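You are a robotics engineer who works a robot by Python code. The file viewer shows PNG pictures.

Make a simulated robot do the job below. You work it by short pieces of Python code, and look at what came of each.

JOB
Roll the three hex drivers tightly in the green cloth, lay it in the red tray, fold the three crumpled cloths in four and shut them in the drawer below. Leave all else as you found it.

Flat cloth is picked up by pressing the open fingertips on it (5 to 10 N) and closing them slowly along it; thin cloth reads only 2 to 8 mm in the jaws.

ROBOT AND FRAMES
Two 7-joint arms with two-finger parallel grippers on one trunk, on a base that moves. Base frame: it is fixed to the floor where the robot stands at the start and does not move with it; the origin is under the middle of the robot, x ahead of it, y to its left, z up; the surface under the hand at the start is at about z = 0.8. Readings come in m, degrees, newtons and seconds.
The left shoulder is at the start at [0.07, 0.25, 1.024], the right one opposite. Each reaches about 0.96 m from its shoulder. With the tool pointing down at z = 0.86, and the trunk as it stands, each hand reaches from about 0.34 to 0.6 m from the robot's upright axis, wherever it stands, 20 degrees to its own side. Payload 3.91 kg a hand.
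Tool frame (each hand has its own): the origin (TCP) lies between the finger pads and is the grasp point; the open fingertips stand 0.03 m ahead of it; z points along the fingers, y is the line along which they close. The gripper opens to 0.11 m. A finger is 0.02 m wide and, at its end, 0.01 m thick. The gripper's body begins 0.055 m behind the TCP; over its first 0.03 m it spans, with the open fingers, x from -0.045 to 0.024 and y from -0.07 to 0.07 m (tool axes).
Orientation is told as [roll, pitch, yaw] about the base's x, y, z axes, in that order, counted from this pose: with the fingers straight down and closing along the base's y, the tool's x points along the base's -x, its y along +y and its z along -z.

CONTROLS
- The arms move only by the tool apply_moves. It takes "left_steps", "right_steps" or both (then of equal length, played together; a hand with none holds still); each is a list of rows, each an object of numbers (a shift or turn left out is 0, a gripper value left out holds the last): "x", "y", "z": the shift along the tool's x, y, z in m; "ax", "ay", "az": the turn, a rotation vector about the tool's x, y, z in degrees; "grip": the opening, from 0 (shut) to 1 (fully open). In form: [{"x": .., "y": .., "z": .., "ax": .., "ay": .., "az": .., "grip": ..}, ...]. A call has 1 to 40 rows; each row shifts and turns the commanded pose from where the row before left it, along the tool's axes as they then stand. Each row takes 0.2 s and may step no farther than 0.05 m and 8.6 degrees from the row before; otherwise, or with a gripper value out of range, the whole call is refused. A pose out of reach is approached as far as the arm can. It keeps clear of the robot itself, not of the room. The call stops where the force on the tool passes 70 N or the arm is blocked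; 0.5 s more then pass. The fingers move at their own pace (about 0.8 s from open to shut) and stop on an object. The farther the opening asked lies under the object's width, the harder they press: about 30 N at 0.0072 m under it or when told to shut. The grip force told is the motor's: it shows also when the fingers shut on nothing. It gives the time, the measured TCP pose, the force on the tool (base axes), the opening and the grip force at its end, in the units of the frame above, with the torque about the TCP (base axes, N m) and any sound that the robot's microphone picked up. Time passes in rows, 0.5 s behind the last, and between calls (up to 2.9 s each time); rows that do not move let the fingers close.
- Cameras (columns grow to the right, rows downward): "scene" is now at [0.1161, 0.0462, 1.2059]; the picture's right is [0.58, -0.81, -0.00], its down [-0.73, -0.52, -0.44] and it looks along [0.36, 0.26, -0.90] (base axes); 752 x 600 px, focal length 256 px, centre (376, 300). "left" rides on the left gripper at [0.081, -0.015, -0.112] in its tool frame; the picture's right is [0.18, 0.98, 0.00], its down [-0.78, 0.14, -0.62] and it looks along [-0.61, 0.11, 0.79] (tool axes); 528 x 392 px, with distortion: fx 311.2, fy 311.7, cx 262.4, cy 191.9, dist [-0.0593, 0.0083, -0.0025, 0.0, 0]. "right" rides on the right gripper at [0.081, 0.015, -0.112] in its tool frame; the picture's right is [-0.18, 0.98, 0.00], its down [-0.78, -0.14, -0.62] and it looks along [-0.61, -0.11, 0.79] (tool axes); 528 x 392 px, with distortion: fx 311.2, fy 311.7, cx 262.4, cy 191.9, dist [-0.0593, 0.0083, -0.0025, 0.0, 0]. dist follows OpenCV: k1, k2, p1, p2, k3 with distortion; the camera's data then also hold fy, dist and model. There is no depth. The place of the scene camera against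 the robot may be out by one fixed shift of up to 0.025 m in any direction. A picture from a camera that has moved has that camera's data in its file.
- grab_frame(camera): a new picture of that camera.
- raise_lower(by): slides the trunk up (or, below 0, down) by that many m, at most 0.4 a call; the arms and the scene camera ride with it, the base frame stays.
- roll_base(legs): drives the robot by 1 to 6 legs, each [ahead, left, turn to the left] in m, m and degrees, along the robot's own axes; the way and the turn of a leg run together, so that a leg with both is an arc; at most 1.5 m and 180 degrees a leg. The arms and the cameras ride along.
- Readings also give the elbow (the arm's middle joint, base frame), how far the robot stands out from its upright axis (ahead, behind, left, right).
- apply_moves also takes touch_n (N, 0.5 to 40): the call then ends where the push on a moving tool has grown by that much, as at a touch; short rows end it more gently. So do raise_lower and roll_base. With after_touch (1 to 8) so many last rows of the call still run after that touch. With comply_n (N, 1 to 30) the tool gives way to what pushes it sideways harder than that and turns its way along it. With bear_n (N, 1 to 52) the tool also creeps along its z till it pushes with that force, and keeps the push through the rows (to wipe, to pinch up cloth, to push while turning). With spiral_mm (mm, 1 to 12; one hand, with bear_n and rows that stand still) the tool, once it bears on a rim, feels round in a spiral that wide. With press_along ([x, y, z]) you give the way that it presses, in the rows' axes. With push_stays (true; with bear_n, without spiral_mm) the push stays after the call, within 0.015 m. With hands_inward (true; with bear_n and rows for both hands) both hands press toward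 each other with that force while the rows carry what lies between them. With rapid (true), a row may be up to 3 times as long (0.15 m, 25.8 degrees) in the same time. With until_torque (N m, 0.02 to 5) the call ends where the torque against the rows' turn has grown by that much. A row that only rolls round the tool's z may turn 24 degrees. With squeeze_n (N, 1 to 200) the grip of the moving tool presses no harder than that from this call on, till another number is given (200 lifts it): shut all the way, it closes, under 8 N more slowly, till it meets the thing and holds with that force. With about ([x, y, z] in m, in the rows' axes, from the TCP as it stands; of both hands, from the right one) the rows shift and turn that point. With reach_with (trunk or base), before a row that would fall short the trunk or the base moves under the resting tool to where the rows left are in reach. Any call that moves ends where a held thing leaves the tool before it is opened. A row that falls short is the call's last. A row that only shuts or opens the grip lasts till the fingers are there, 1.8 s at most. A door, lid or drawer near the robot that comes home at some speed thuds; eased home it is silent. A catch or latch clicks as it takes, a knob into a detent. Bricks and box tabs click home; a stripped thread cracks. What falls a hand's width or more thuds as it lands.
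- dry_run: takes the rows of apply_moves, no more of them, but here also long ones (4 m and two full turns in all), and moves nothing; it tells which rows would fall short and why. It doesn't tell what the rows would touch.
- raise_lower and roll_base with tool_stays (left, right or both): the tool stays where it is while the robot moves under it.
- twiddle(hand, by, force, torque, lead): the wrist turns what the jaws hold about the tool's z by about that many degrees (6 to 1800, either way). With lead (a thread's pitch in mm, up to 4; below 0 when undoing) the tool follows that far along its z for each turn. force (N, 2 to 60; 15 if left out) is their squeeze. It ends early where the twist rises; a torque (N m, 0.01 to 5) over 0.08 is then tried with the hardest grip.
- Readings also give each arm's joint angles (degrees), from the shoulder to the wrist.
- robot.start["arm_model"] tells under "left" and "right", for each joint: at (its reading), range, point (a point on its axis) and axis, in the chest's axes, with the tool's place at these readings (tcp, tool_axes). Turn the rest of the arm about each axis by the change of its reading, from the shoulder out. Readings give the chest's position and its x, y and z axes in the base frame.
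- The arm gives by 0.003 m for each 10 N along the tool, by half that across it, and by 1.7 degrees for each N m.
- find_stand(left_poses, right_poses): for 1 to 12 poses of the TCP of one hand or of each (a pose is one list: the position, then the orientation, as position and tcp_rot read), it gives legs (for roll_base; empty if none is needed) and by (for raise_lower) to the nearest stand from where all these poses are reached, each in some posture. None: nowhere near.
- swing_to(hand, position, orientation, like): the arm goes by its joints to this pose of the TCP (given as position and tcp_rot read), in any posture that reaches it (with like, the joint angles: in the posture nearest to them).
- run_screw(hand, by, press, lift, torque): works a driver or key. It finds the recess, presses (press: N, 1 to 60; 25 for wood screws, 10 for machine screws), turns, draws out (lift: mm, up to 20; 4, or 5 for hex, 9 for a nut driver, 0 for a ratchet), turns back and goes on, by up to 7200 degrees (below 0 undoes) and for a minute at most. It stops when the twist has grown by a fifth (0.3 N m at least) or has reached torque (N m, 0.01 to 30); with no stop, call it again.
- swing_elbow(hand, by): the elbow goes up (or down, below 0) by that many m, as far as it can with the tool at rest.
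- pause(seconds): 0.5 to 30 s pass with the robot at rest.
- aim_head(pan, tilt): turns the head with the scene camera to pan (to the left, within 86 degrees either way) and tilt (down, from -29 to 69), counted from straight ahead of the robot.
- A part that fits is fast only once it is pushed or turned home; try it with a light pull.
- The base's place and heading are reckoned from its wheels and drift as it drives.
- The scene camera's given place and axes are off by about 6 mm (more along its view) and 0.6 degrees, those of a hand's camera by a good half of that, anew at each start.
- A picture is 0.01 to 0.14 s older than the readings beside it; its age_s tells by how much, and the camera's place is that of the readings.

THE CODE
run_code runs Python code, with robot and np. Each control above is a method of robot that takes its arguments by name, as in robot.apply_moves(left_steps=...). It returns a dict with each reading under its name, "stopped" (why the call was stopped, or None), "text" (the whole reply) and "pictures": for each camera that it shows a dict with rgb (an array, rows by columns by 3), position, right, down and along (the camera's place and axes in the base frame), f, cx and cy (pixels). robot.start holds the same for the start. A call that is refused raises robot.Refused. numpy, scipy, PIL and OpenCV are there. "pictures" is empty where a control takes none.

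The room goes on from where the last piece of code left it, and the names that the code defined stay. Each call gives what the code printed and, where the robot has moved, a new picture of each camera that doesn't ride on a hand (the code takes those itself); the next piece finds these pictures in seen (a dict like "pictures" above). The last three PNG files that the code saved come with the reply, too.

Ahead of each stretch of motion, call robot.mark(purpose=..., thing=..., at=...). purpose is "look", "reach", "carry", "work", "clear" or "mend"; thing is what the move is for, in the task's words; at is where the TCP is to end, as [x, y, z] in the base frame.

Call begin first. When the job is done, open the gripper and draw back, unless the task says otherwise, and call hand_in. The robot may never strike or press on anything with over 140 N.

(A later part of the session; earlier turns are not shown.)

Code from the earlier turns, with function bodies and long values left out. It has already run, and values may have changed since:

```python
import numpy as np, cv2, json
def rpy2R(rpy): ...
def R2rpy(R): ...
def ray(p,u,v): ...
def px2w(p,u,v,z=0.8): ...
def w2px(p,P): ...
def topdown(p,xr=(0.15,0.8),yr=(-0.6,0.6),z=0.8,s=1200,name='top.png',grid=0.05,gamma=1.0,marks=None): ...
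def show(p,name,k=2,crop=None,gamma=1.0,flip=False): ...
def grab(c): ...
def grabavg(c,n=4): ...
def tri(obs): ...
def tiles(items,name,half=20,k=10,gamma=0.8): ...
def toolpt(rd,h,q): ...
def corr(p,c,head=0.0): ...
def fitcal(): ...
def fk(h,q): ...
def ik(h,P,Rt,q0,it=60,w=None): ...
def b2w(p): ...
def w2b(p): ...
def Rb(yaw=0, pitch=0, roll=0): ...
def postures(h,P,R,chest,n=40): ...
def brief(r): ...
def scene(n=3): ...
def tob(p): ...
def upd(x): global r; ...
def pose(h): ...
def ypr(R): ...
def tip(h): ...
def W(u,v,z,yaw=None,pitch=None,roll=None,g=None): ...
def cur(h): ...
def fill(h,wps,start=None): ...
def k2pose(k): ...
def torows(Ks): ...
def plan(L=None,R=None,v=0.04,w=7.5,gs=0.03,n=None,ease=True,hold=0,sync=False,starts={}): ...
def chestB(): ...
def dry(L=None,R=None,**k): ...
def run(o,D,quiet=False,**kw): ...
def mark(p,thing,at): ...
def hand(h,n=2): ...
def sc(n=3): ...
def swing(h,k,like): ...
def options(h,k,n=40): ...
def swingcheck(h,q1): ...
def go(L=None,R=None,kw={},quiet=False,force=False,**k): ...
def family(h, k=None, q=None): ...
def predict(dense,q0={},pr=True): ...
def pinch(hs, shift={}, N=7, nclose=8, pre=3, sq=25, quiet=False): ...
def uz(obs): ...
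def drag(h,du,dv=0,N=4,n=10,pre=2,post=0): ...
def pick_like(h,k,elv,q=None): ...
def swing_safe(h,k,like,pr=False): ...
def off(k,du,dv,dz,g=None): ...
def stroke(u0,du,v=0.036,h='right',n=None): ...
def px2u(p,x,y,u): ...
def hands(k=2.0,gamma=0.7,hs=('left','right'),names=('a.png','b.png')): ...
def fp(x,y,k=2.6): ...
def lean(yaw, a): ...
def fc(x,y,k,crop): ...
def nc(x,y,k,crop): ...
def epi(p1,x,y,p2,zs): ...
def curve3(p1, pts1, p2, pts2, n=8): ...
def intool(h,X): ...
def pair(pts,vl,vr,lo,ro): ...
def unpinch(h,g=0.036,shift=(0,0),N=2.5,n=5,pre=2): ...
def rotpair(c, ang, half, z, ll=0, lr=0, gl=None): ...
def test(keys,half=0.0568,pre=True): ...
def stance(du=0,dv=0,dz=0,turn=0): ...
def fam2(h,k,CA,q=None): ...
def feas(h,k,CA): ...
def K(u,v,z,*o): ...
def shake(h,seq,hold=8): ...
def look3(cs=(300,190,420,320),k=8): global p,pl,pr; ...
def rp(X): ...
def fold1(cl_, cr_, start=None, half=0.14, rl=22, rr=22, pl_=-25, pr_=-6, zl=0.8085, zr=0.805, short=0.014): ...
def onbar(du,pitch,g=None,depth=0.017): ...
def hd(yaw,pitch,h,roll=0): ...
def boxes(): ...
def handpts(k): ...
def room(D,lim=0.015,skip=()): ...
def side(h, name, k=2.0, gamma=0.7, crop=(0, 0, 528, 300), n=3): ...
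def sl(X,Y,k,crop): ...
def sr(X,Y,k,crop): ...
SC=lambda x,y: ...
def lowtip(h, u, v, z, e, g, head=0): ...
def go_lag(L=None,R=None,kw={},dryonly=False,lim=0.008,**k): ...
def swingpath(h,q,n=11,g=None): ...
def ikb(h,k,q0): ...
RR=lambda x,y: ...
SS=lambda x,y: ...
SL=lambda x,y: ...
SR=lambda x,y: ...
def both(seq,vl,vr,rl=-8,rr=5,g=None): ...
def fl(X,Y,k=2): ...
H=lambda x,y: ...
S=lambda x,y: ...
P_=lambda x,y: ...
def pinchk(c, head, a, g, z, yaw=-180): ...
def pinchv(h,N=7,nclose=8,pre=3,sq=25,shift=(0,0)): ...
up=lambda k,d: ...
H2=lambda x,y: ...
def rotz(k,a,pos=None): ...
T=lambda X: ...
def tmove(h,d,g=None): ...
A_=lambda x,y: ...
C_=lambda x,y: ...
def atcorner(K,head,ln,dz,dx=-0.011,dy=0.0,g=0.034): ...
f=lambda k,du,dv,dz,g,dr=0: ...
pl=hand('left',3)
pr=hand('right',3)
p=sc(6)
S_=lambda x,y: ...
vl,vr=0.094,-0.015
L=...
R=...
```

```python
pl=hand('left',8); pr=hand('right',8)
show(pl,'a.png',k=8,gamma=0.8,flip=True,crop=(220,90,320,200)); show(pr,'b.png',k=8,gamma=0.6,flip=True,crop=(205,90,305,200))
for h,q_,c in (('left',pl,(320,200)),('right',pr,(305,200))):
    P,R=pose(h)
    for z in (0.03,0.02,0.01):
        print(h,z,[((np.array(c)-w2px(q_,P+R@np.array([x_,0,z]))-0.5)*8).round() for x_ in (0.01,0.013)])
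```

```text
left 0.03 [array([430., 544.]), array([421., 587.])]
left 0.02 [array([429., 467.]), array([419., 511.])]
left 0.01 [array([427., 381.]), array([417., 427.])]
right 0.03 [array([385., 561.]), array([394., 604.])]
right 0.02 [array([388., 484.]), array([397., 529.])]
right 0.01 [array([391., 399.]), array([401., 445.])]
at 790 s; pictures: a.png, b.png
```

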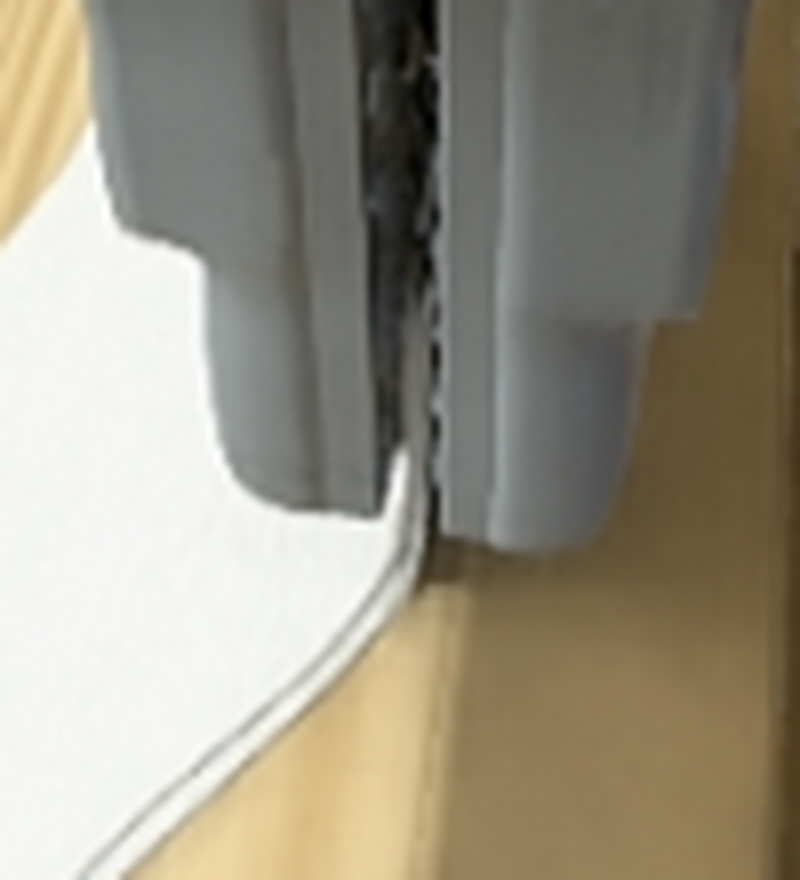

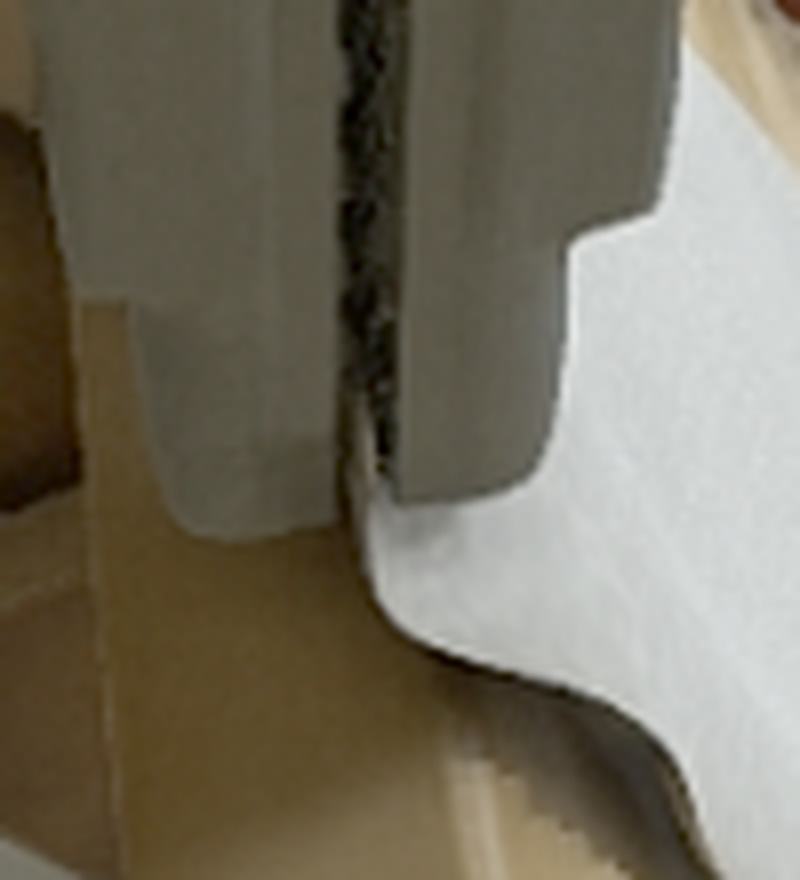

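```python
seq=[(0.113,0.85,-56,0),(0.093,0.91,-38,-0.001),(0.069,0.948,-20,-0.002),(0.09,0.938,-11,-0.002),(0.118,0.922,0,-0.002),(0.16,0.897,8,-0.002)]
L,R=both(seq,vl,vr,rl=-10,rr=1)
for k in L: k[0]+=0.003
for k in R: k[0]-=0.003
o,D=dry(L,R,v=0.015,sync=True); room(D,0.02)
mark('work','white cloth: second fold',[0.24,0.095,0.845])
go(L,R,v=0.015,sync=True,hold=1)
look3(cs=(280,220,460,400),k=5)
```

```text
21 rows: every row is in reach
 model left err 0.0001 elbow v 0.45 0.5 zmin 1.06 j6 92 end [0.08 0.48 1.13] [ 45.  26. -73.  96.  61. -81. -16.]
 model right err 0.0002 elbow v -0.24 -0.18 zmin 1.0 j6 114 end [-0.14 -0.18  1.03] [  24.    6.  -36.   91.   24. -113.  -61.]
  shelf distance 0.426
  left {'body/drawer right': (0.0193, 0), 'fingers/bench': (0.0079, 0)}
  right {'fingers/bench': (0.0133, 0)}
  hands apart 0.027 0
t=794.6 stop=None base=[-0.2985, 0.1901, -18.6] chest z=1.3848
 left: P[0.1684 0.098  0.9221] tip[0.164  0.0928 0.8929] rpy[ -8.8  -9.8 -87.9] F[-0.2 -0.7 -0.8] op=0.0021 gf=26.3 el[0.08 0.48 1.13] q[ 45  26 -72  96  61 -82 -15]
 right: P[ 0.1608 -0.0169  0.9265] tip[ 0.1567 -0.0163  0.8968] rpy[ 7.7 -1.2 89.7] F[-0.2 -0.2 -0.5] op=0.0018 gf=29.8 el[-0.14 -0.17  1.02] q[  22    5  -33   93   21 -114  -63]
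  | left joints allow a turn about the tool's z of: [160.0, -230.0]
  | right joints allow a turn about the tool's z of: [240.0, -130.0]
  | stops so far: 1
at 795 s; pictures: scene, a.png, b.png, c.png
```

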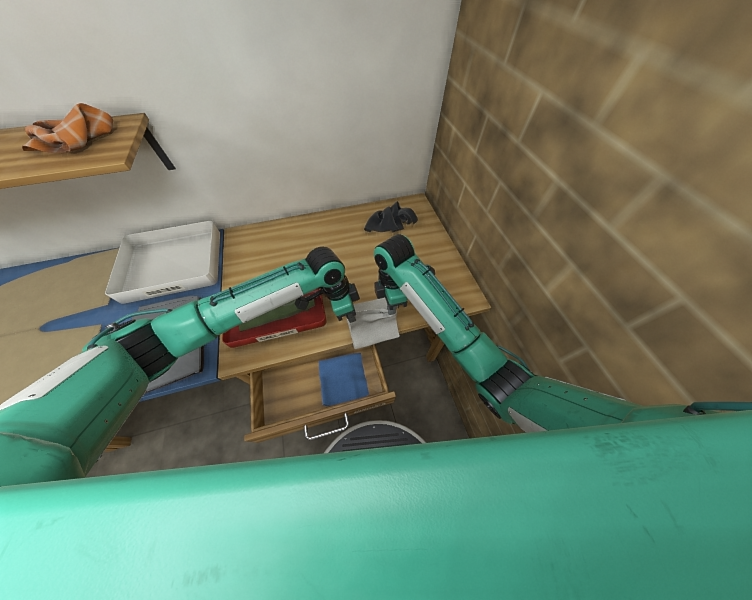

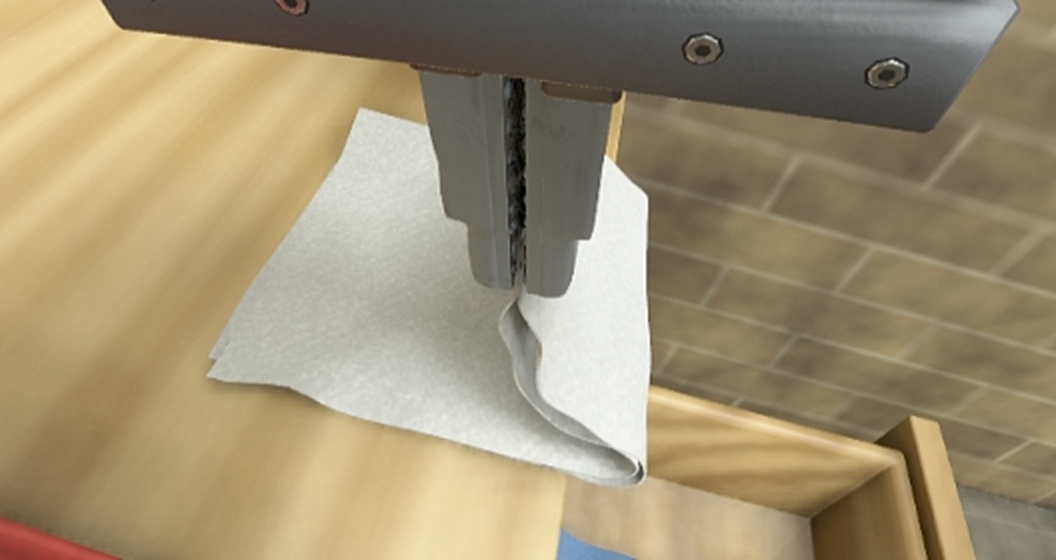

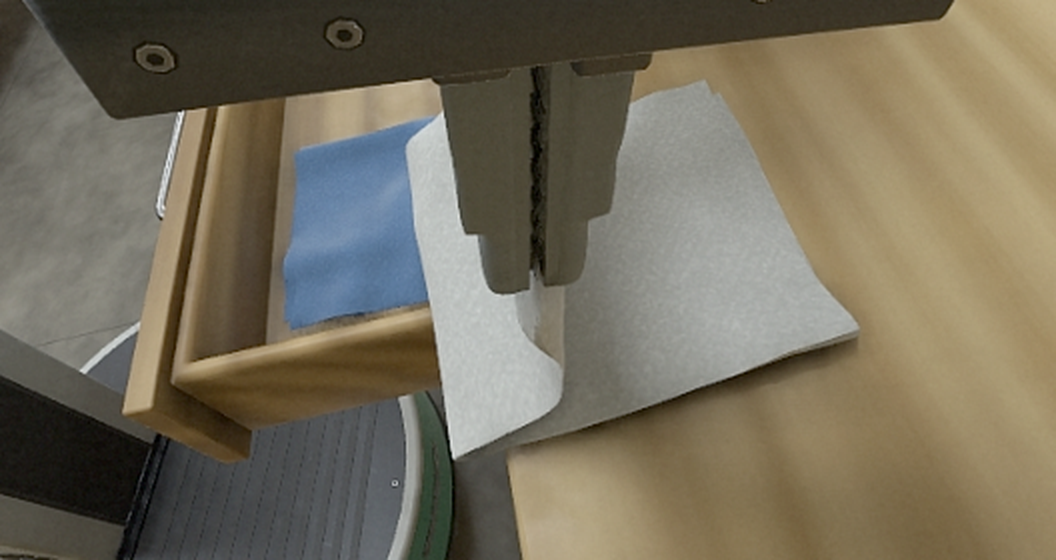

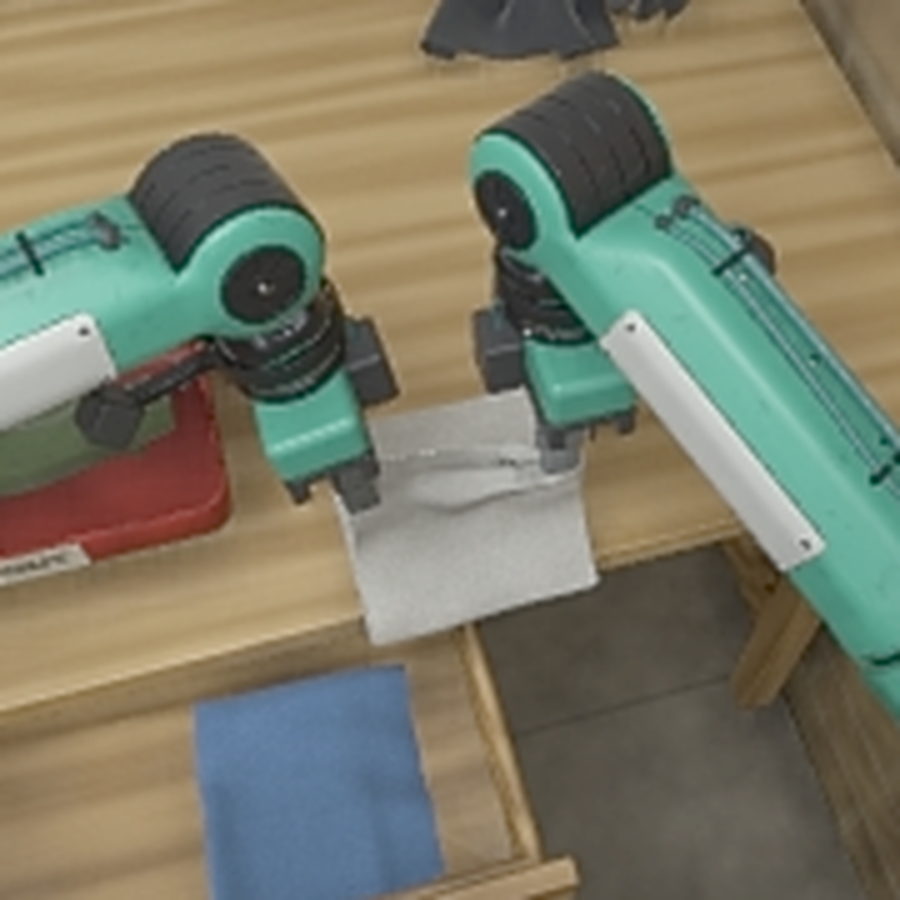

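```python
print('left cam: far open corner',px2w(pl,*fl(206,377),0.805).round(3),px2w(pl,*fl(208,357),0.802).round(3),'far fold',px2w(pl,*fl(359,108),0.808).round(3))
print('right cam: far open corner',px2w(pr,*fl(705,81),0.805).round(3),'far fold',px2w(pr,*fl(859,332),0.807).round(3))
topdown(pl,(0.05,0.35),(-0.12,0.18),0.803,2500,'a.png',0.02,1.2); topdown(pr,(0.05,0.35),(-0.12,0.18),0.803,2500,'b.png',0.02,0.9)
```

```text
left cam: far open corner [0.261 0.109 0.805] [0.266 0.101 0.802] far fold [ 0.267 -0.046  0.808]
right cam: far open corner [0.261 0.119 0.805] far fold [ 0.268 -0.024  0.807]
at 795 s; pictures: a.png, b.png
```

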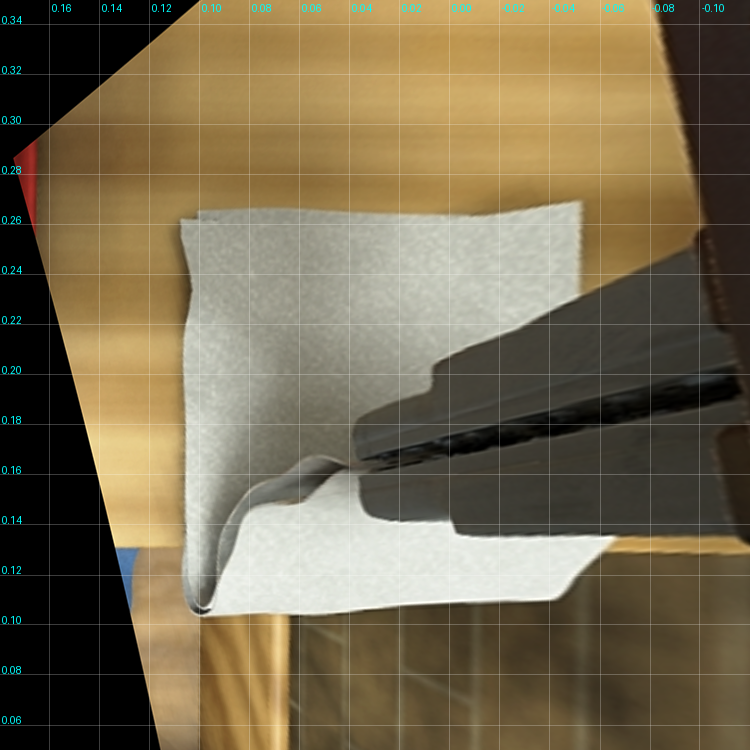

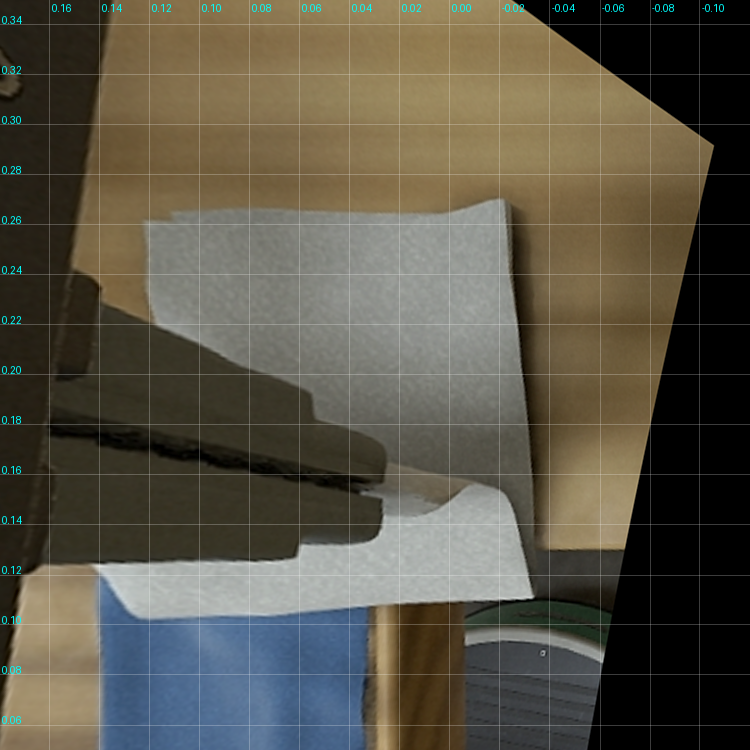

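```python
seq=[(0.198,0.862,14,0),(0.226,0.83,19,0),(0.236,0.814,22,0)]
L,R=both(seq,0.093,-0.016,rl=-10,rr=1)
for k in L: k[0]-=0.002
for k in R: k[0]+=0.003
o,D=dry(L,R,v=0.014,sync=True); room(D,0.02)
go(L,R,v=0.014,sync=True,hold=1)
look3(cs=(280,220,460,400),k=5)
topdown(p,(0.05,0.35),(-0.12,0.18),0.808,2500,'c.png',0.02,0.8)
```

```text
11 rows: every row is in reach
 model left err 0.0002 elbow v 0.41 0.48 zmin 1.12 j6 82 end [0.09 0.41 1.12] [ 47.  15. -70.  60.  74. -81. -40.]
 model right err 0.0001 elbow v -0.17 -0.12 zmin 1.02 j6 114 end [-0.03 -0.12  1.09] [  40.   -5.  -33.   45.   24. -103.  -73.]
  shelf distance 0.409
  left {'fingers/bench': (0.008, 11)}
  right {'fingers/bench': (0.0095, 11)}
  hands apart 0.036 0
t=797.5 stop=None base=[-0.2985, 0.1901, -18.6] chest z=1.3849
 left: P[0.245  0.0976 0.8431] tip[0.2338 0.0925 0.8157] rpy[-22.4  -9.2 -86.5] F[-0.6 -1.1  3.1] op=0.0024 gf=27.2 el[0.09 0.41 1.12] q[ 47  15 -69  61  74 -82 -39]
 right: P[ 0.2498 -0.0168  0.8422] tip[ 0.2386 -0.0164  0.8143] rpy[21.8 -0.8 89.5] F[-0.3  0.9  0.1] op=0.0018 gf=30.6 el[-0.03 -0.12  1.09] q[  39   -5  -33   47   24 -103  -73]
  | left joints allow a turn about the tool's z of: [130.0, -220.0]
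  | right joints allow a turn about the tool's z of: [140.0, -110.0]
  | stops so far: 1
at 798 s; pictures: scene, a.png, b.png, c.png
```

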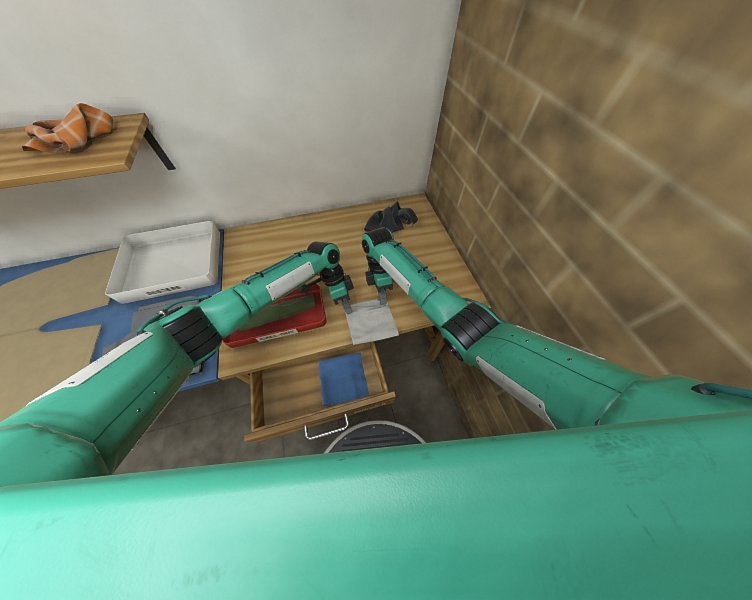

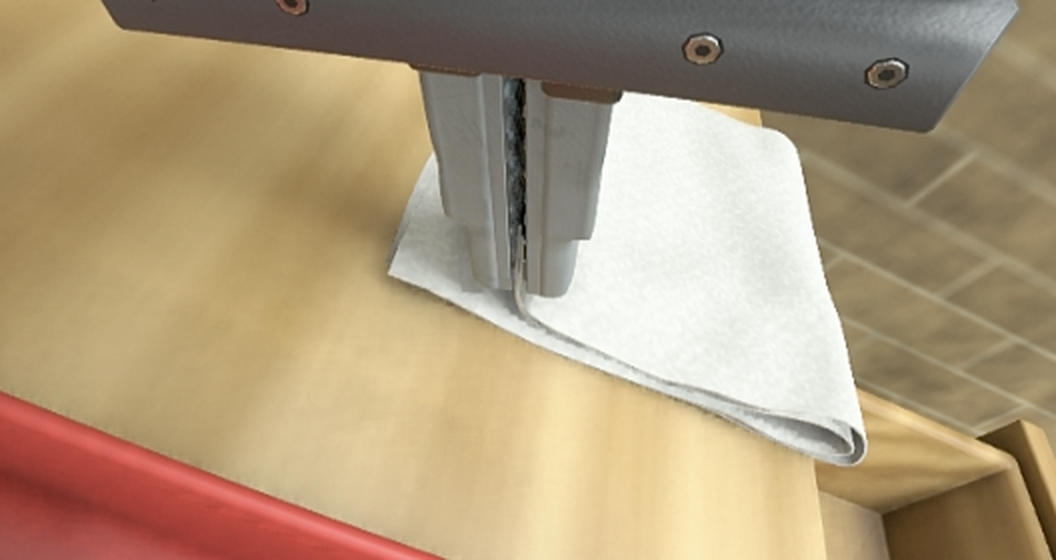

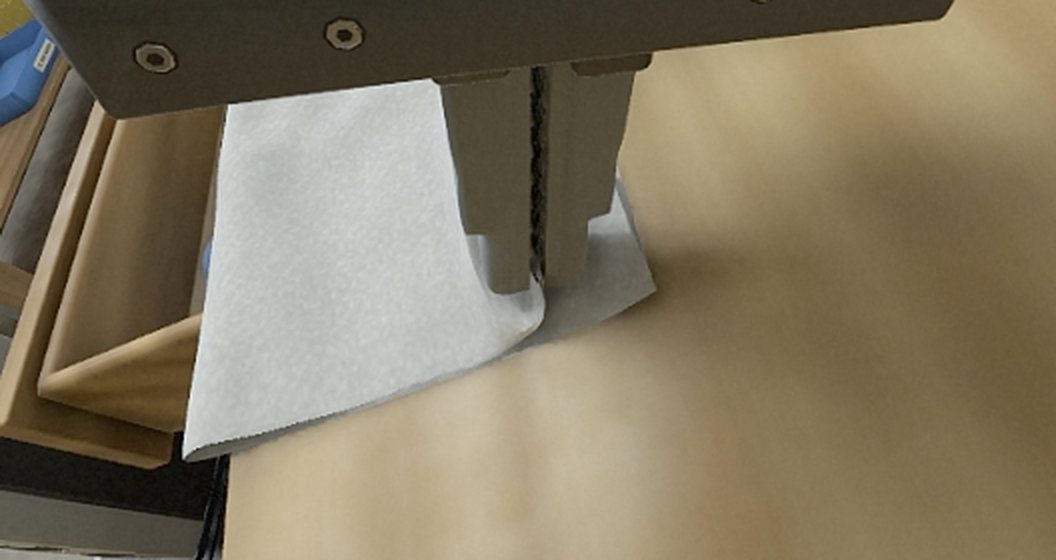

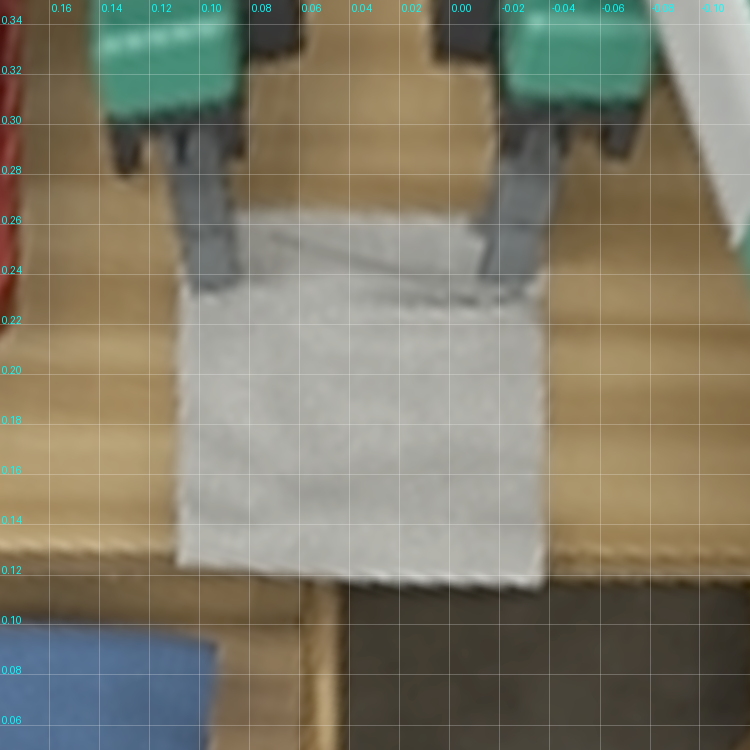

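```python
mark('clear','white cloth',[0.28,0.1,0.89])
L=[W(0.234,0.093,0.818,-90,22,-10,0.012),W(0.241,0.093,0.820,-90,22,-10,0.02),W(0.256,0.093,0.824,-90,22,-10,0.024),W(0.264,0.098,0.86,-90,14,-10,0.035)]
R=[W(0.239,-0.016,0.817,90,22,1,0.012),W(0.246,-0.016,0.818,90,22,1,0.02),W(0.259,-0.016,0.822,90,22,1,0.024),W(0.267,-0.022,0.862,90,14,1,0.035)]
go(L,R,v=0.012,gs=0.005,sync=True)
look3(cs=(280,220,460,400),k=5)
topdown(p,(0.05,0.35),(-0.12,0.18),0.808,2500,'c.png',0.02,0.8)
```

```text
t=800.1 stop=None base=[-0.2985, 0.1901, -18.6] chest z=1.3853
 left: P[0.2707 0.1038 0.887 ] tip[0.2635 0.0986 0.8583] rpy[-14.2  -9.6 -87.4] F[ 0.2 -0.5 -0.4] op=0.0348 gf=0.0 el[0.1  0.43 1.14] q[ 50  19 -70  70  70 -80 -34]
 right: P[ 0.2745 -0.0235  0.8907] tip[ 0.2672 -0.023   0.8616] rpy[14.1 -0.9 89.8] F[-0.1 -0.1 -0.7] op=0.0348 gf=0.1 el[-0.04 -0.14  1.08] q[  39   -2  -33   57   24 -105  -71]
  | left joints allow a turn about the tool's z of: [140.0, -230.0]
  | right joints allow a turn about the tool's z of: [120.0, -110.0]
  | stops so far: 1
at 800 s; pictures: scene, a.png, b.png, c.png
```

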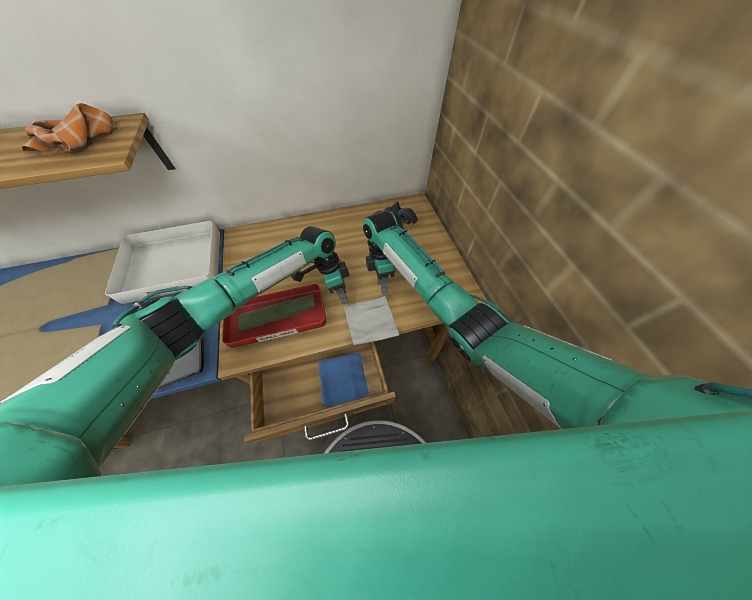

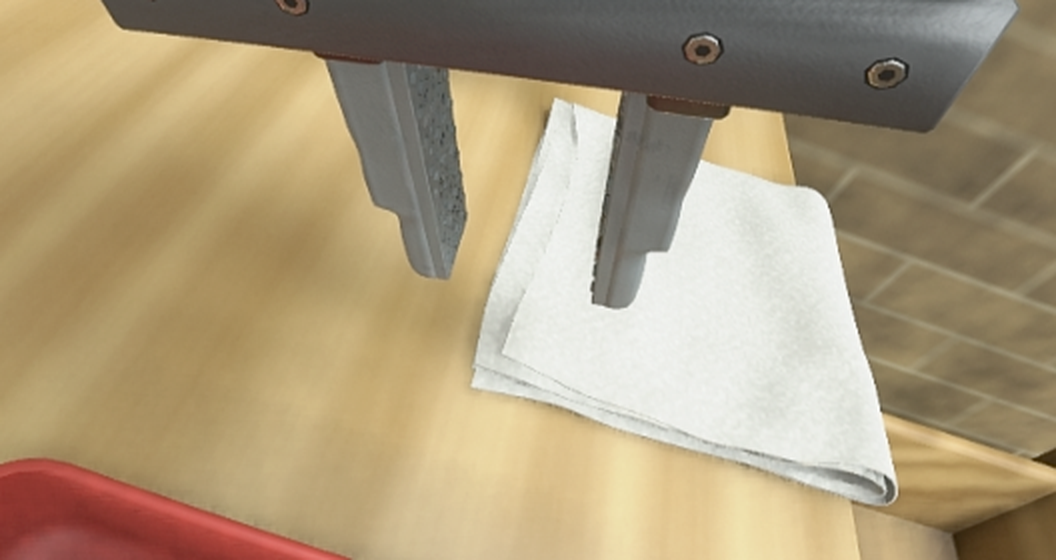

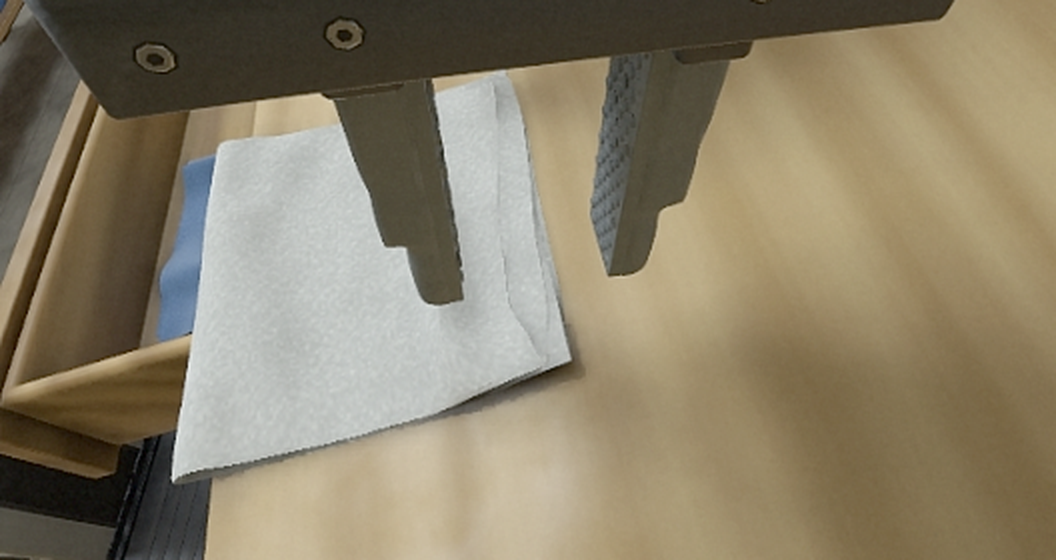

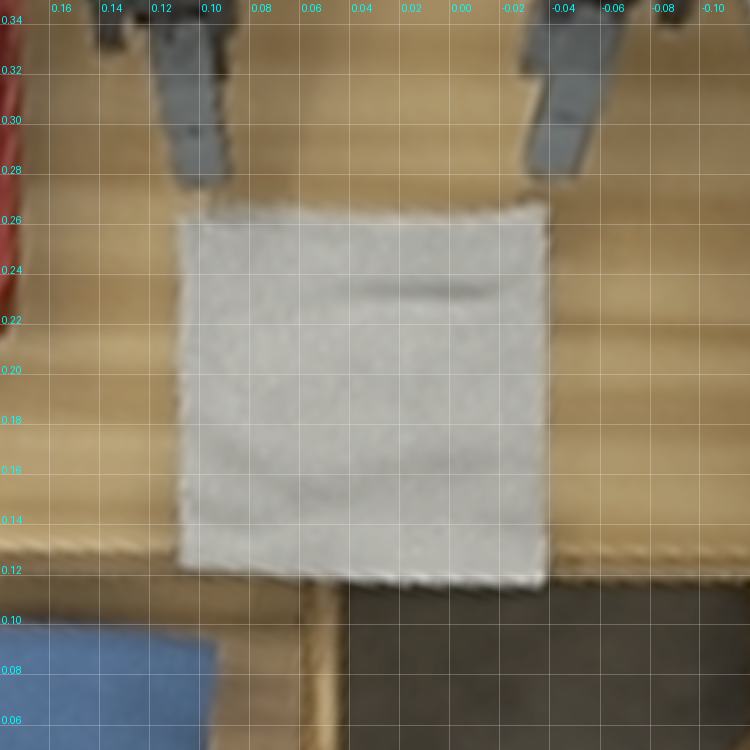

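```python
L=[W(0.19,0.08,0.895,-90,-15,-8,0.04),W(0.10,0.052,0.868,-90,-48,-5,0.045),W(0.078,0.04,0.83,-90,-60,-2,0.045),lowtip('left',0.09,0.037,0.793,28,0.045,-2)]
R=[W(0.285,-0.06,0.90,90,-2,-3,0.035),W(0.32,-0.125,0.93,90,-25,-8,0.035)]
o,D=dry(L,R,v=0.03); room(D,0.02)
mark('reach','white cloth',[0.07,0.037,0.83])
go(L,R,v=0.03,hold=1)
look3(cs=(300,260,440,400),k=6)
```

```text
13 rows: every row is in reach
 model left err 0.0001 elbow v 0.38 0.48 zmin 1.04 j6 98 end [0.   0.38 1.05] [  33.    8. -106.   87.  -28.  -95.   23.]
 model right err 0.0001 elbow v -0.23 -0.13 zmin 1.05 j6 104 end [-0.11 -0.23  1.05] [ 30.  13. -34.  87.  10. -85. -66.]
  shelf distance 0.386
  left {}
  right {}
  hands apart 0.048 0
t=803.8 stop=None base=[-0.2985, 0.1901, -18.6] chest z=1.3852
 left: P[0.0739 0.0372 0.8268] tip[0.1004 0.0363 0.8127] rpy[ 61.9  -0.1 -91.9] F[ 0.1 -0.6 -0.2] op=0.0447 gf=0.1 el[0.   0.38 1.05] q[  32    8 -106   87  -28  -95   23]
 right: P[ 0.308  -0.1205  0.9563] tip[ 0.3205 -0.1246  0.9293] rpy[-25.    7.3  86.9] F[ 0.9 -0.5 -0.7] op=0.0348 gf=0.0 el[-0.11 -0.23  1.05] q[ 29  12 -34  87   9 -85 -67]
  | left joints allow a turn about the tool's z of: [230.0, -180.0]
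  | right joints allow a turn about the tool's z of: [90.0, -170.0]
  | stops so far: 1
at 804 s; pictures: scene, a.png, b.png, c.png
```

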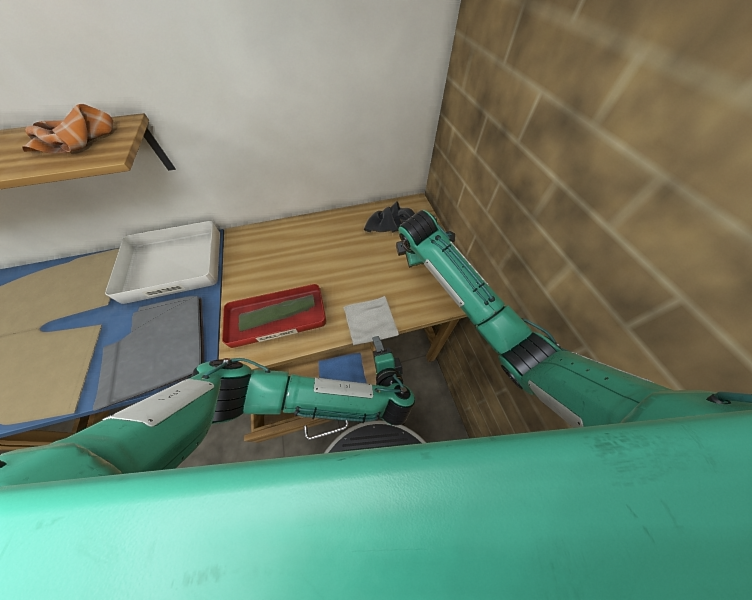

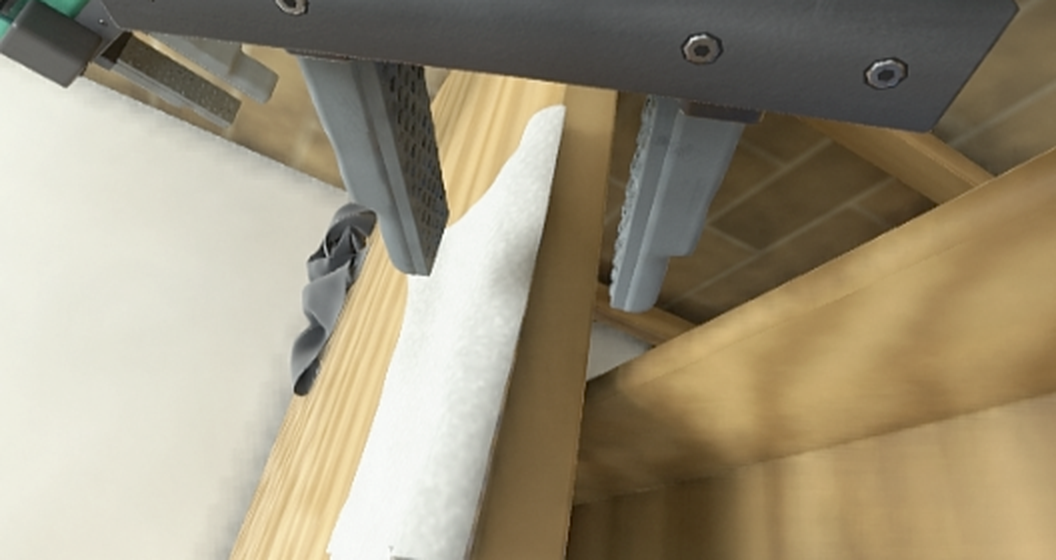

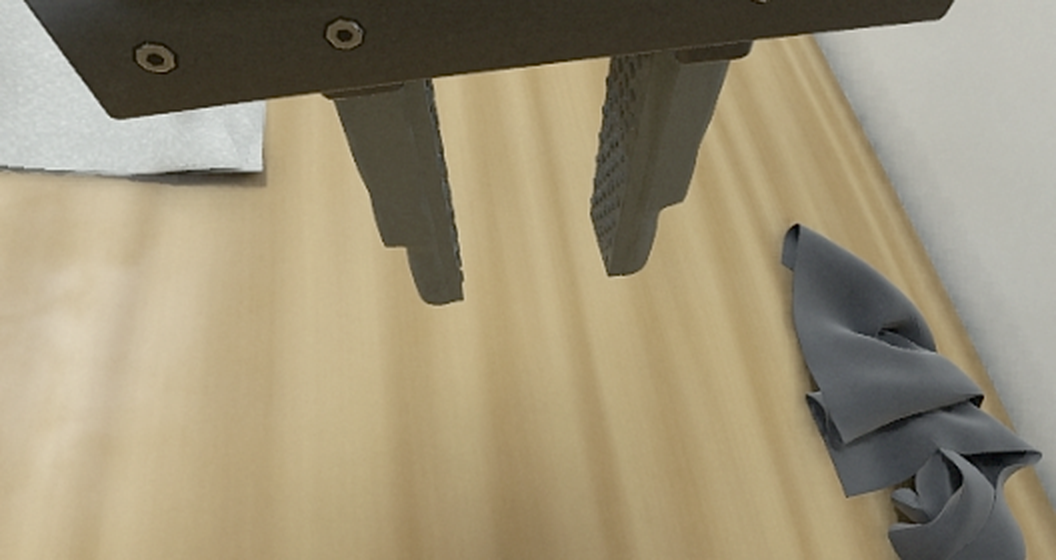

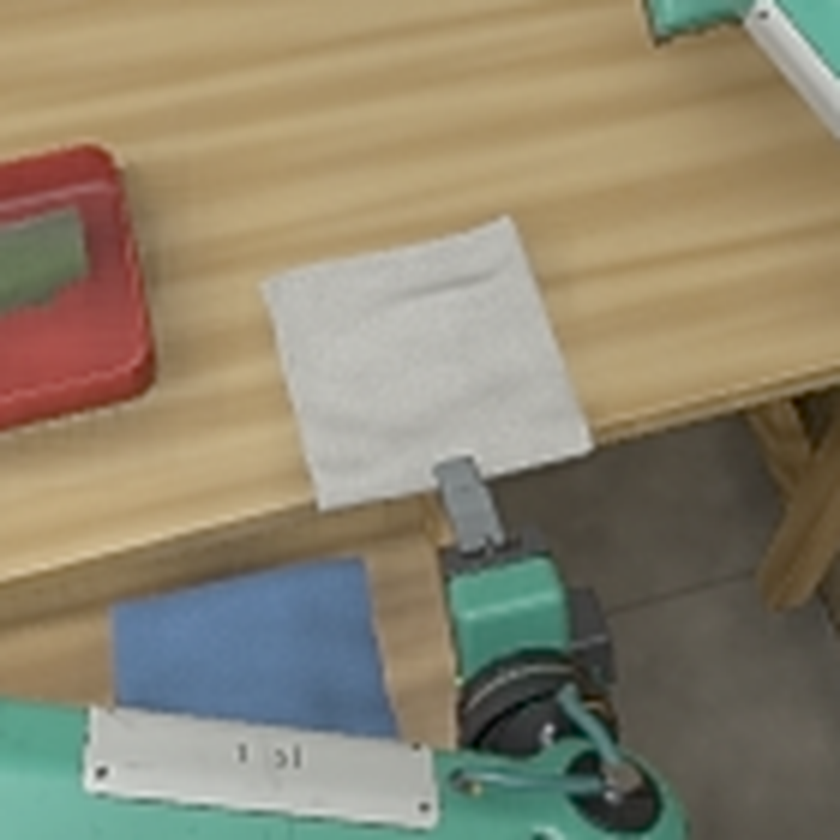

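```python
hh=-2; vs=0.036
L=[lowtip('left',0.105,vs,0.787,28,0.045,hh),lowtip('left',0.123,vs,0.789,28,0.042,hh),lowtip('left',0.125,vs,0.806,28,0.034,hh),lowtip('left',0.129,vs,0.813,28,0.026,hh),lowtip('left',0.137,vs,0.816,28,0.02,hh),lowtip('left',0.137,vs,0.818,28,0.0,hh)]
mark('reach','white cloth',[0.11,0.037,0.832])
go_lag(L,v=0.009,gs=0.008)
look3(cs=(300,260,440,400),k=6)
```

```text
14 every row is in reach
 model left err 0.0001 elbow v 0.38 0.38 zmin 1.05 j6 95 end [0.02 0.38 1.06] [  35.    9. -104.   86.  -26.  -92.   23.]
  shelf distance 0.522
  left {'fingers/bench': (0.0044, 8)}
t=806.8 stop=None base=[-0.2985, 0.1901, -18.6] chest z=1.3856
 left: P[0.1107 0.0375 0.8327] tip[0.1371 0.0364 0.8186] rpy[ 61.9   0.  -92.3] F[-0.2 -0.3  0.2] op=0.0111 gf=24.6 el[0.02 0.38 1.06] q[  35    9 -104   86  -26  -92   22]
 right: P[ 0.3081 -0.1204  0.9564] tip[ 0.3206 -0.1245  0.9294] rpy[-25.    7.3  86.9] F[ 1.1 -0.7 -0.3] op=0.0348 gf=0.1 el[-0.11 -0.23  1.05] q[ 29  12 -34  87   9 -85 -67]
  | left joints allow a turn about the tool's z of: [230.0, -180.0]
  | stops so far: 1
at 807 s; pictures: scene, a.png, b.png, c.png
```

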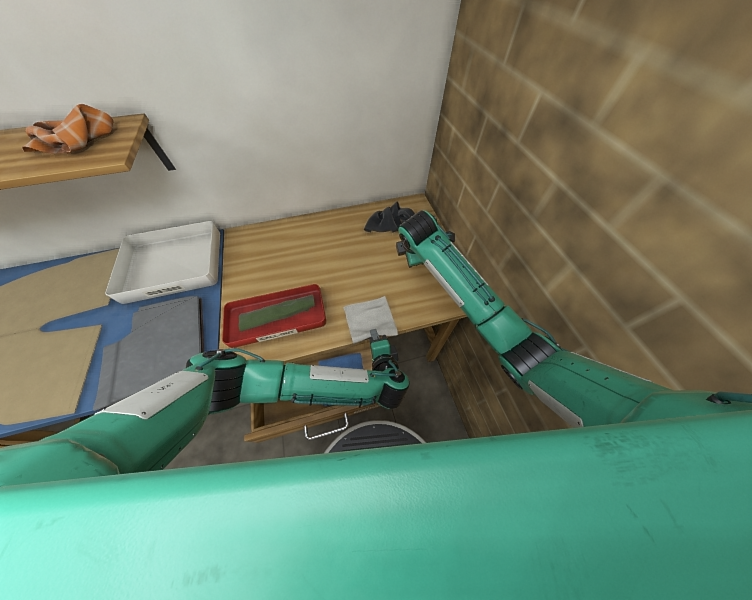

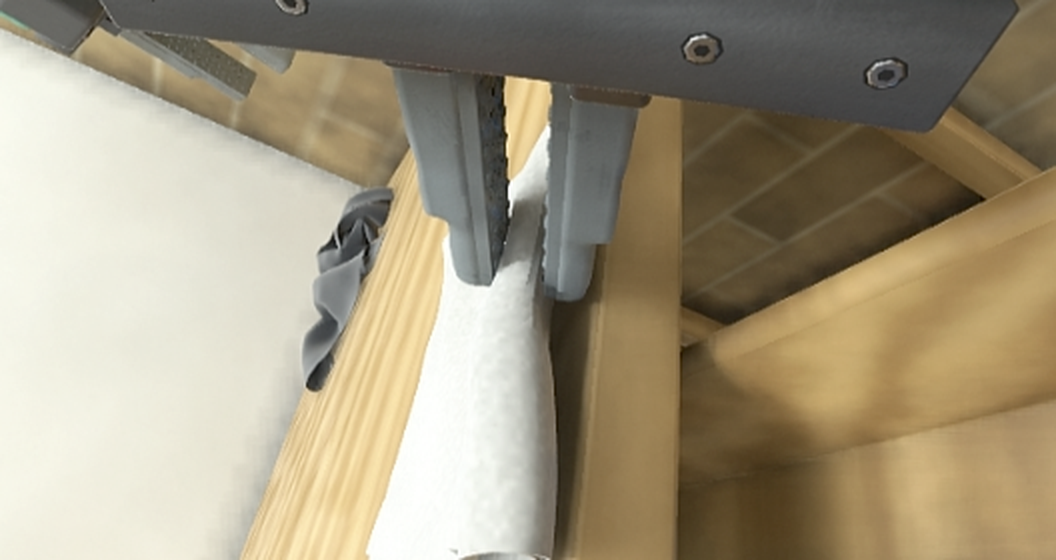

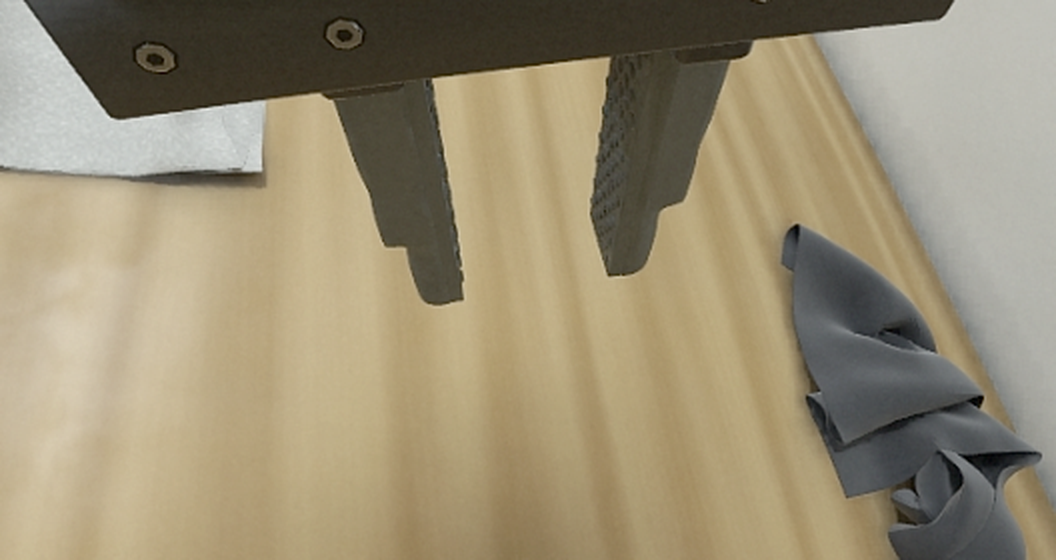

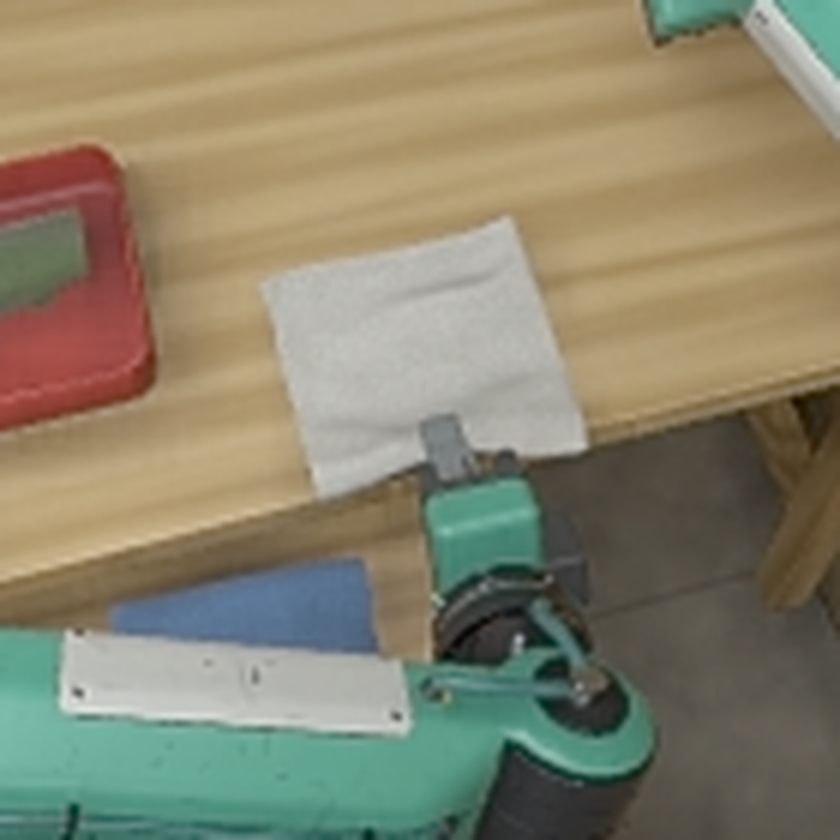

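```python
x=upd(robot.pause(seconds=0.5)); brief(x)
pl=hand('left',8); show(pl,'a.png',k=5,gamma=1.6,flip=True,crop=(190,0,360,220))
```

```text
t=807.3 stop=None base=[-0.2985, 0.1901, -18.6] chest z=1.3856
 left: P[0.1107 0.0375 0.8327] tip[0.1371 0.0364 0.8186] rpy[ 61.9   0.  -92.3] F[-0.  -0.6  0.2] op=0.0111 gf=24.6 el[0.02 0.38 1.06] q[  35    9 -104   86  -26  -92   22]
 right: P[ 0.3081 -0.1204  0.9564] tip[ 0.3206 -0.1245  0.9294] rpy[-25.    7.3  86.9] F[ 1.  -0.6 -0.4] op=0.0348 gf=0.1 el[-0.11 -0.23  1.05] q[ 29  12 -34  87   9 -85 -67]
  | stops so far: 1
at 807 s; pictures: scene, a.png
```

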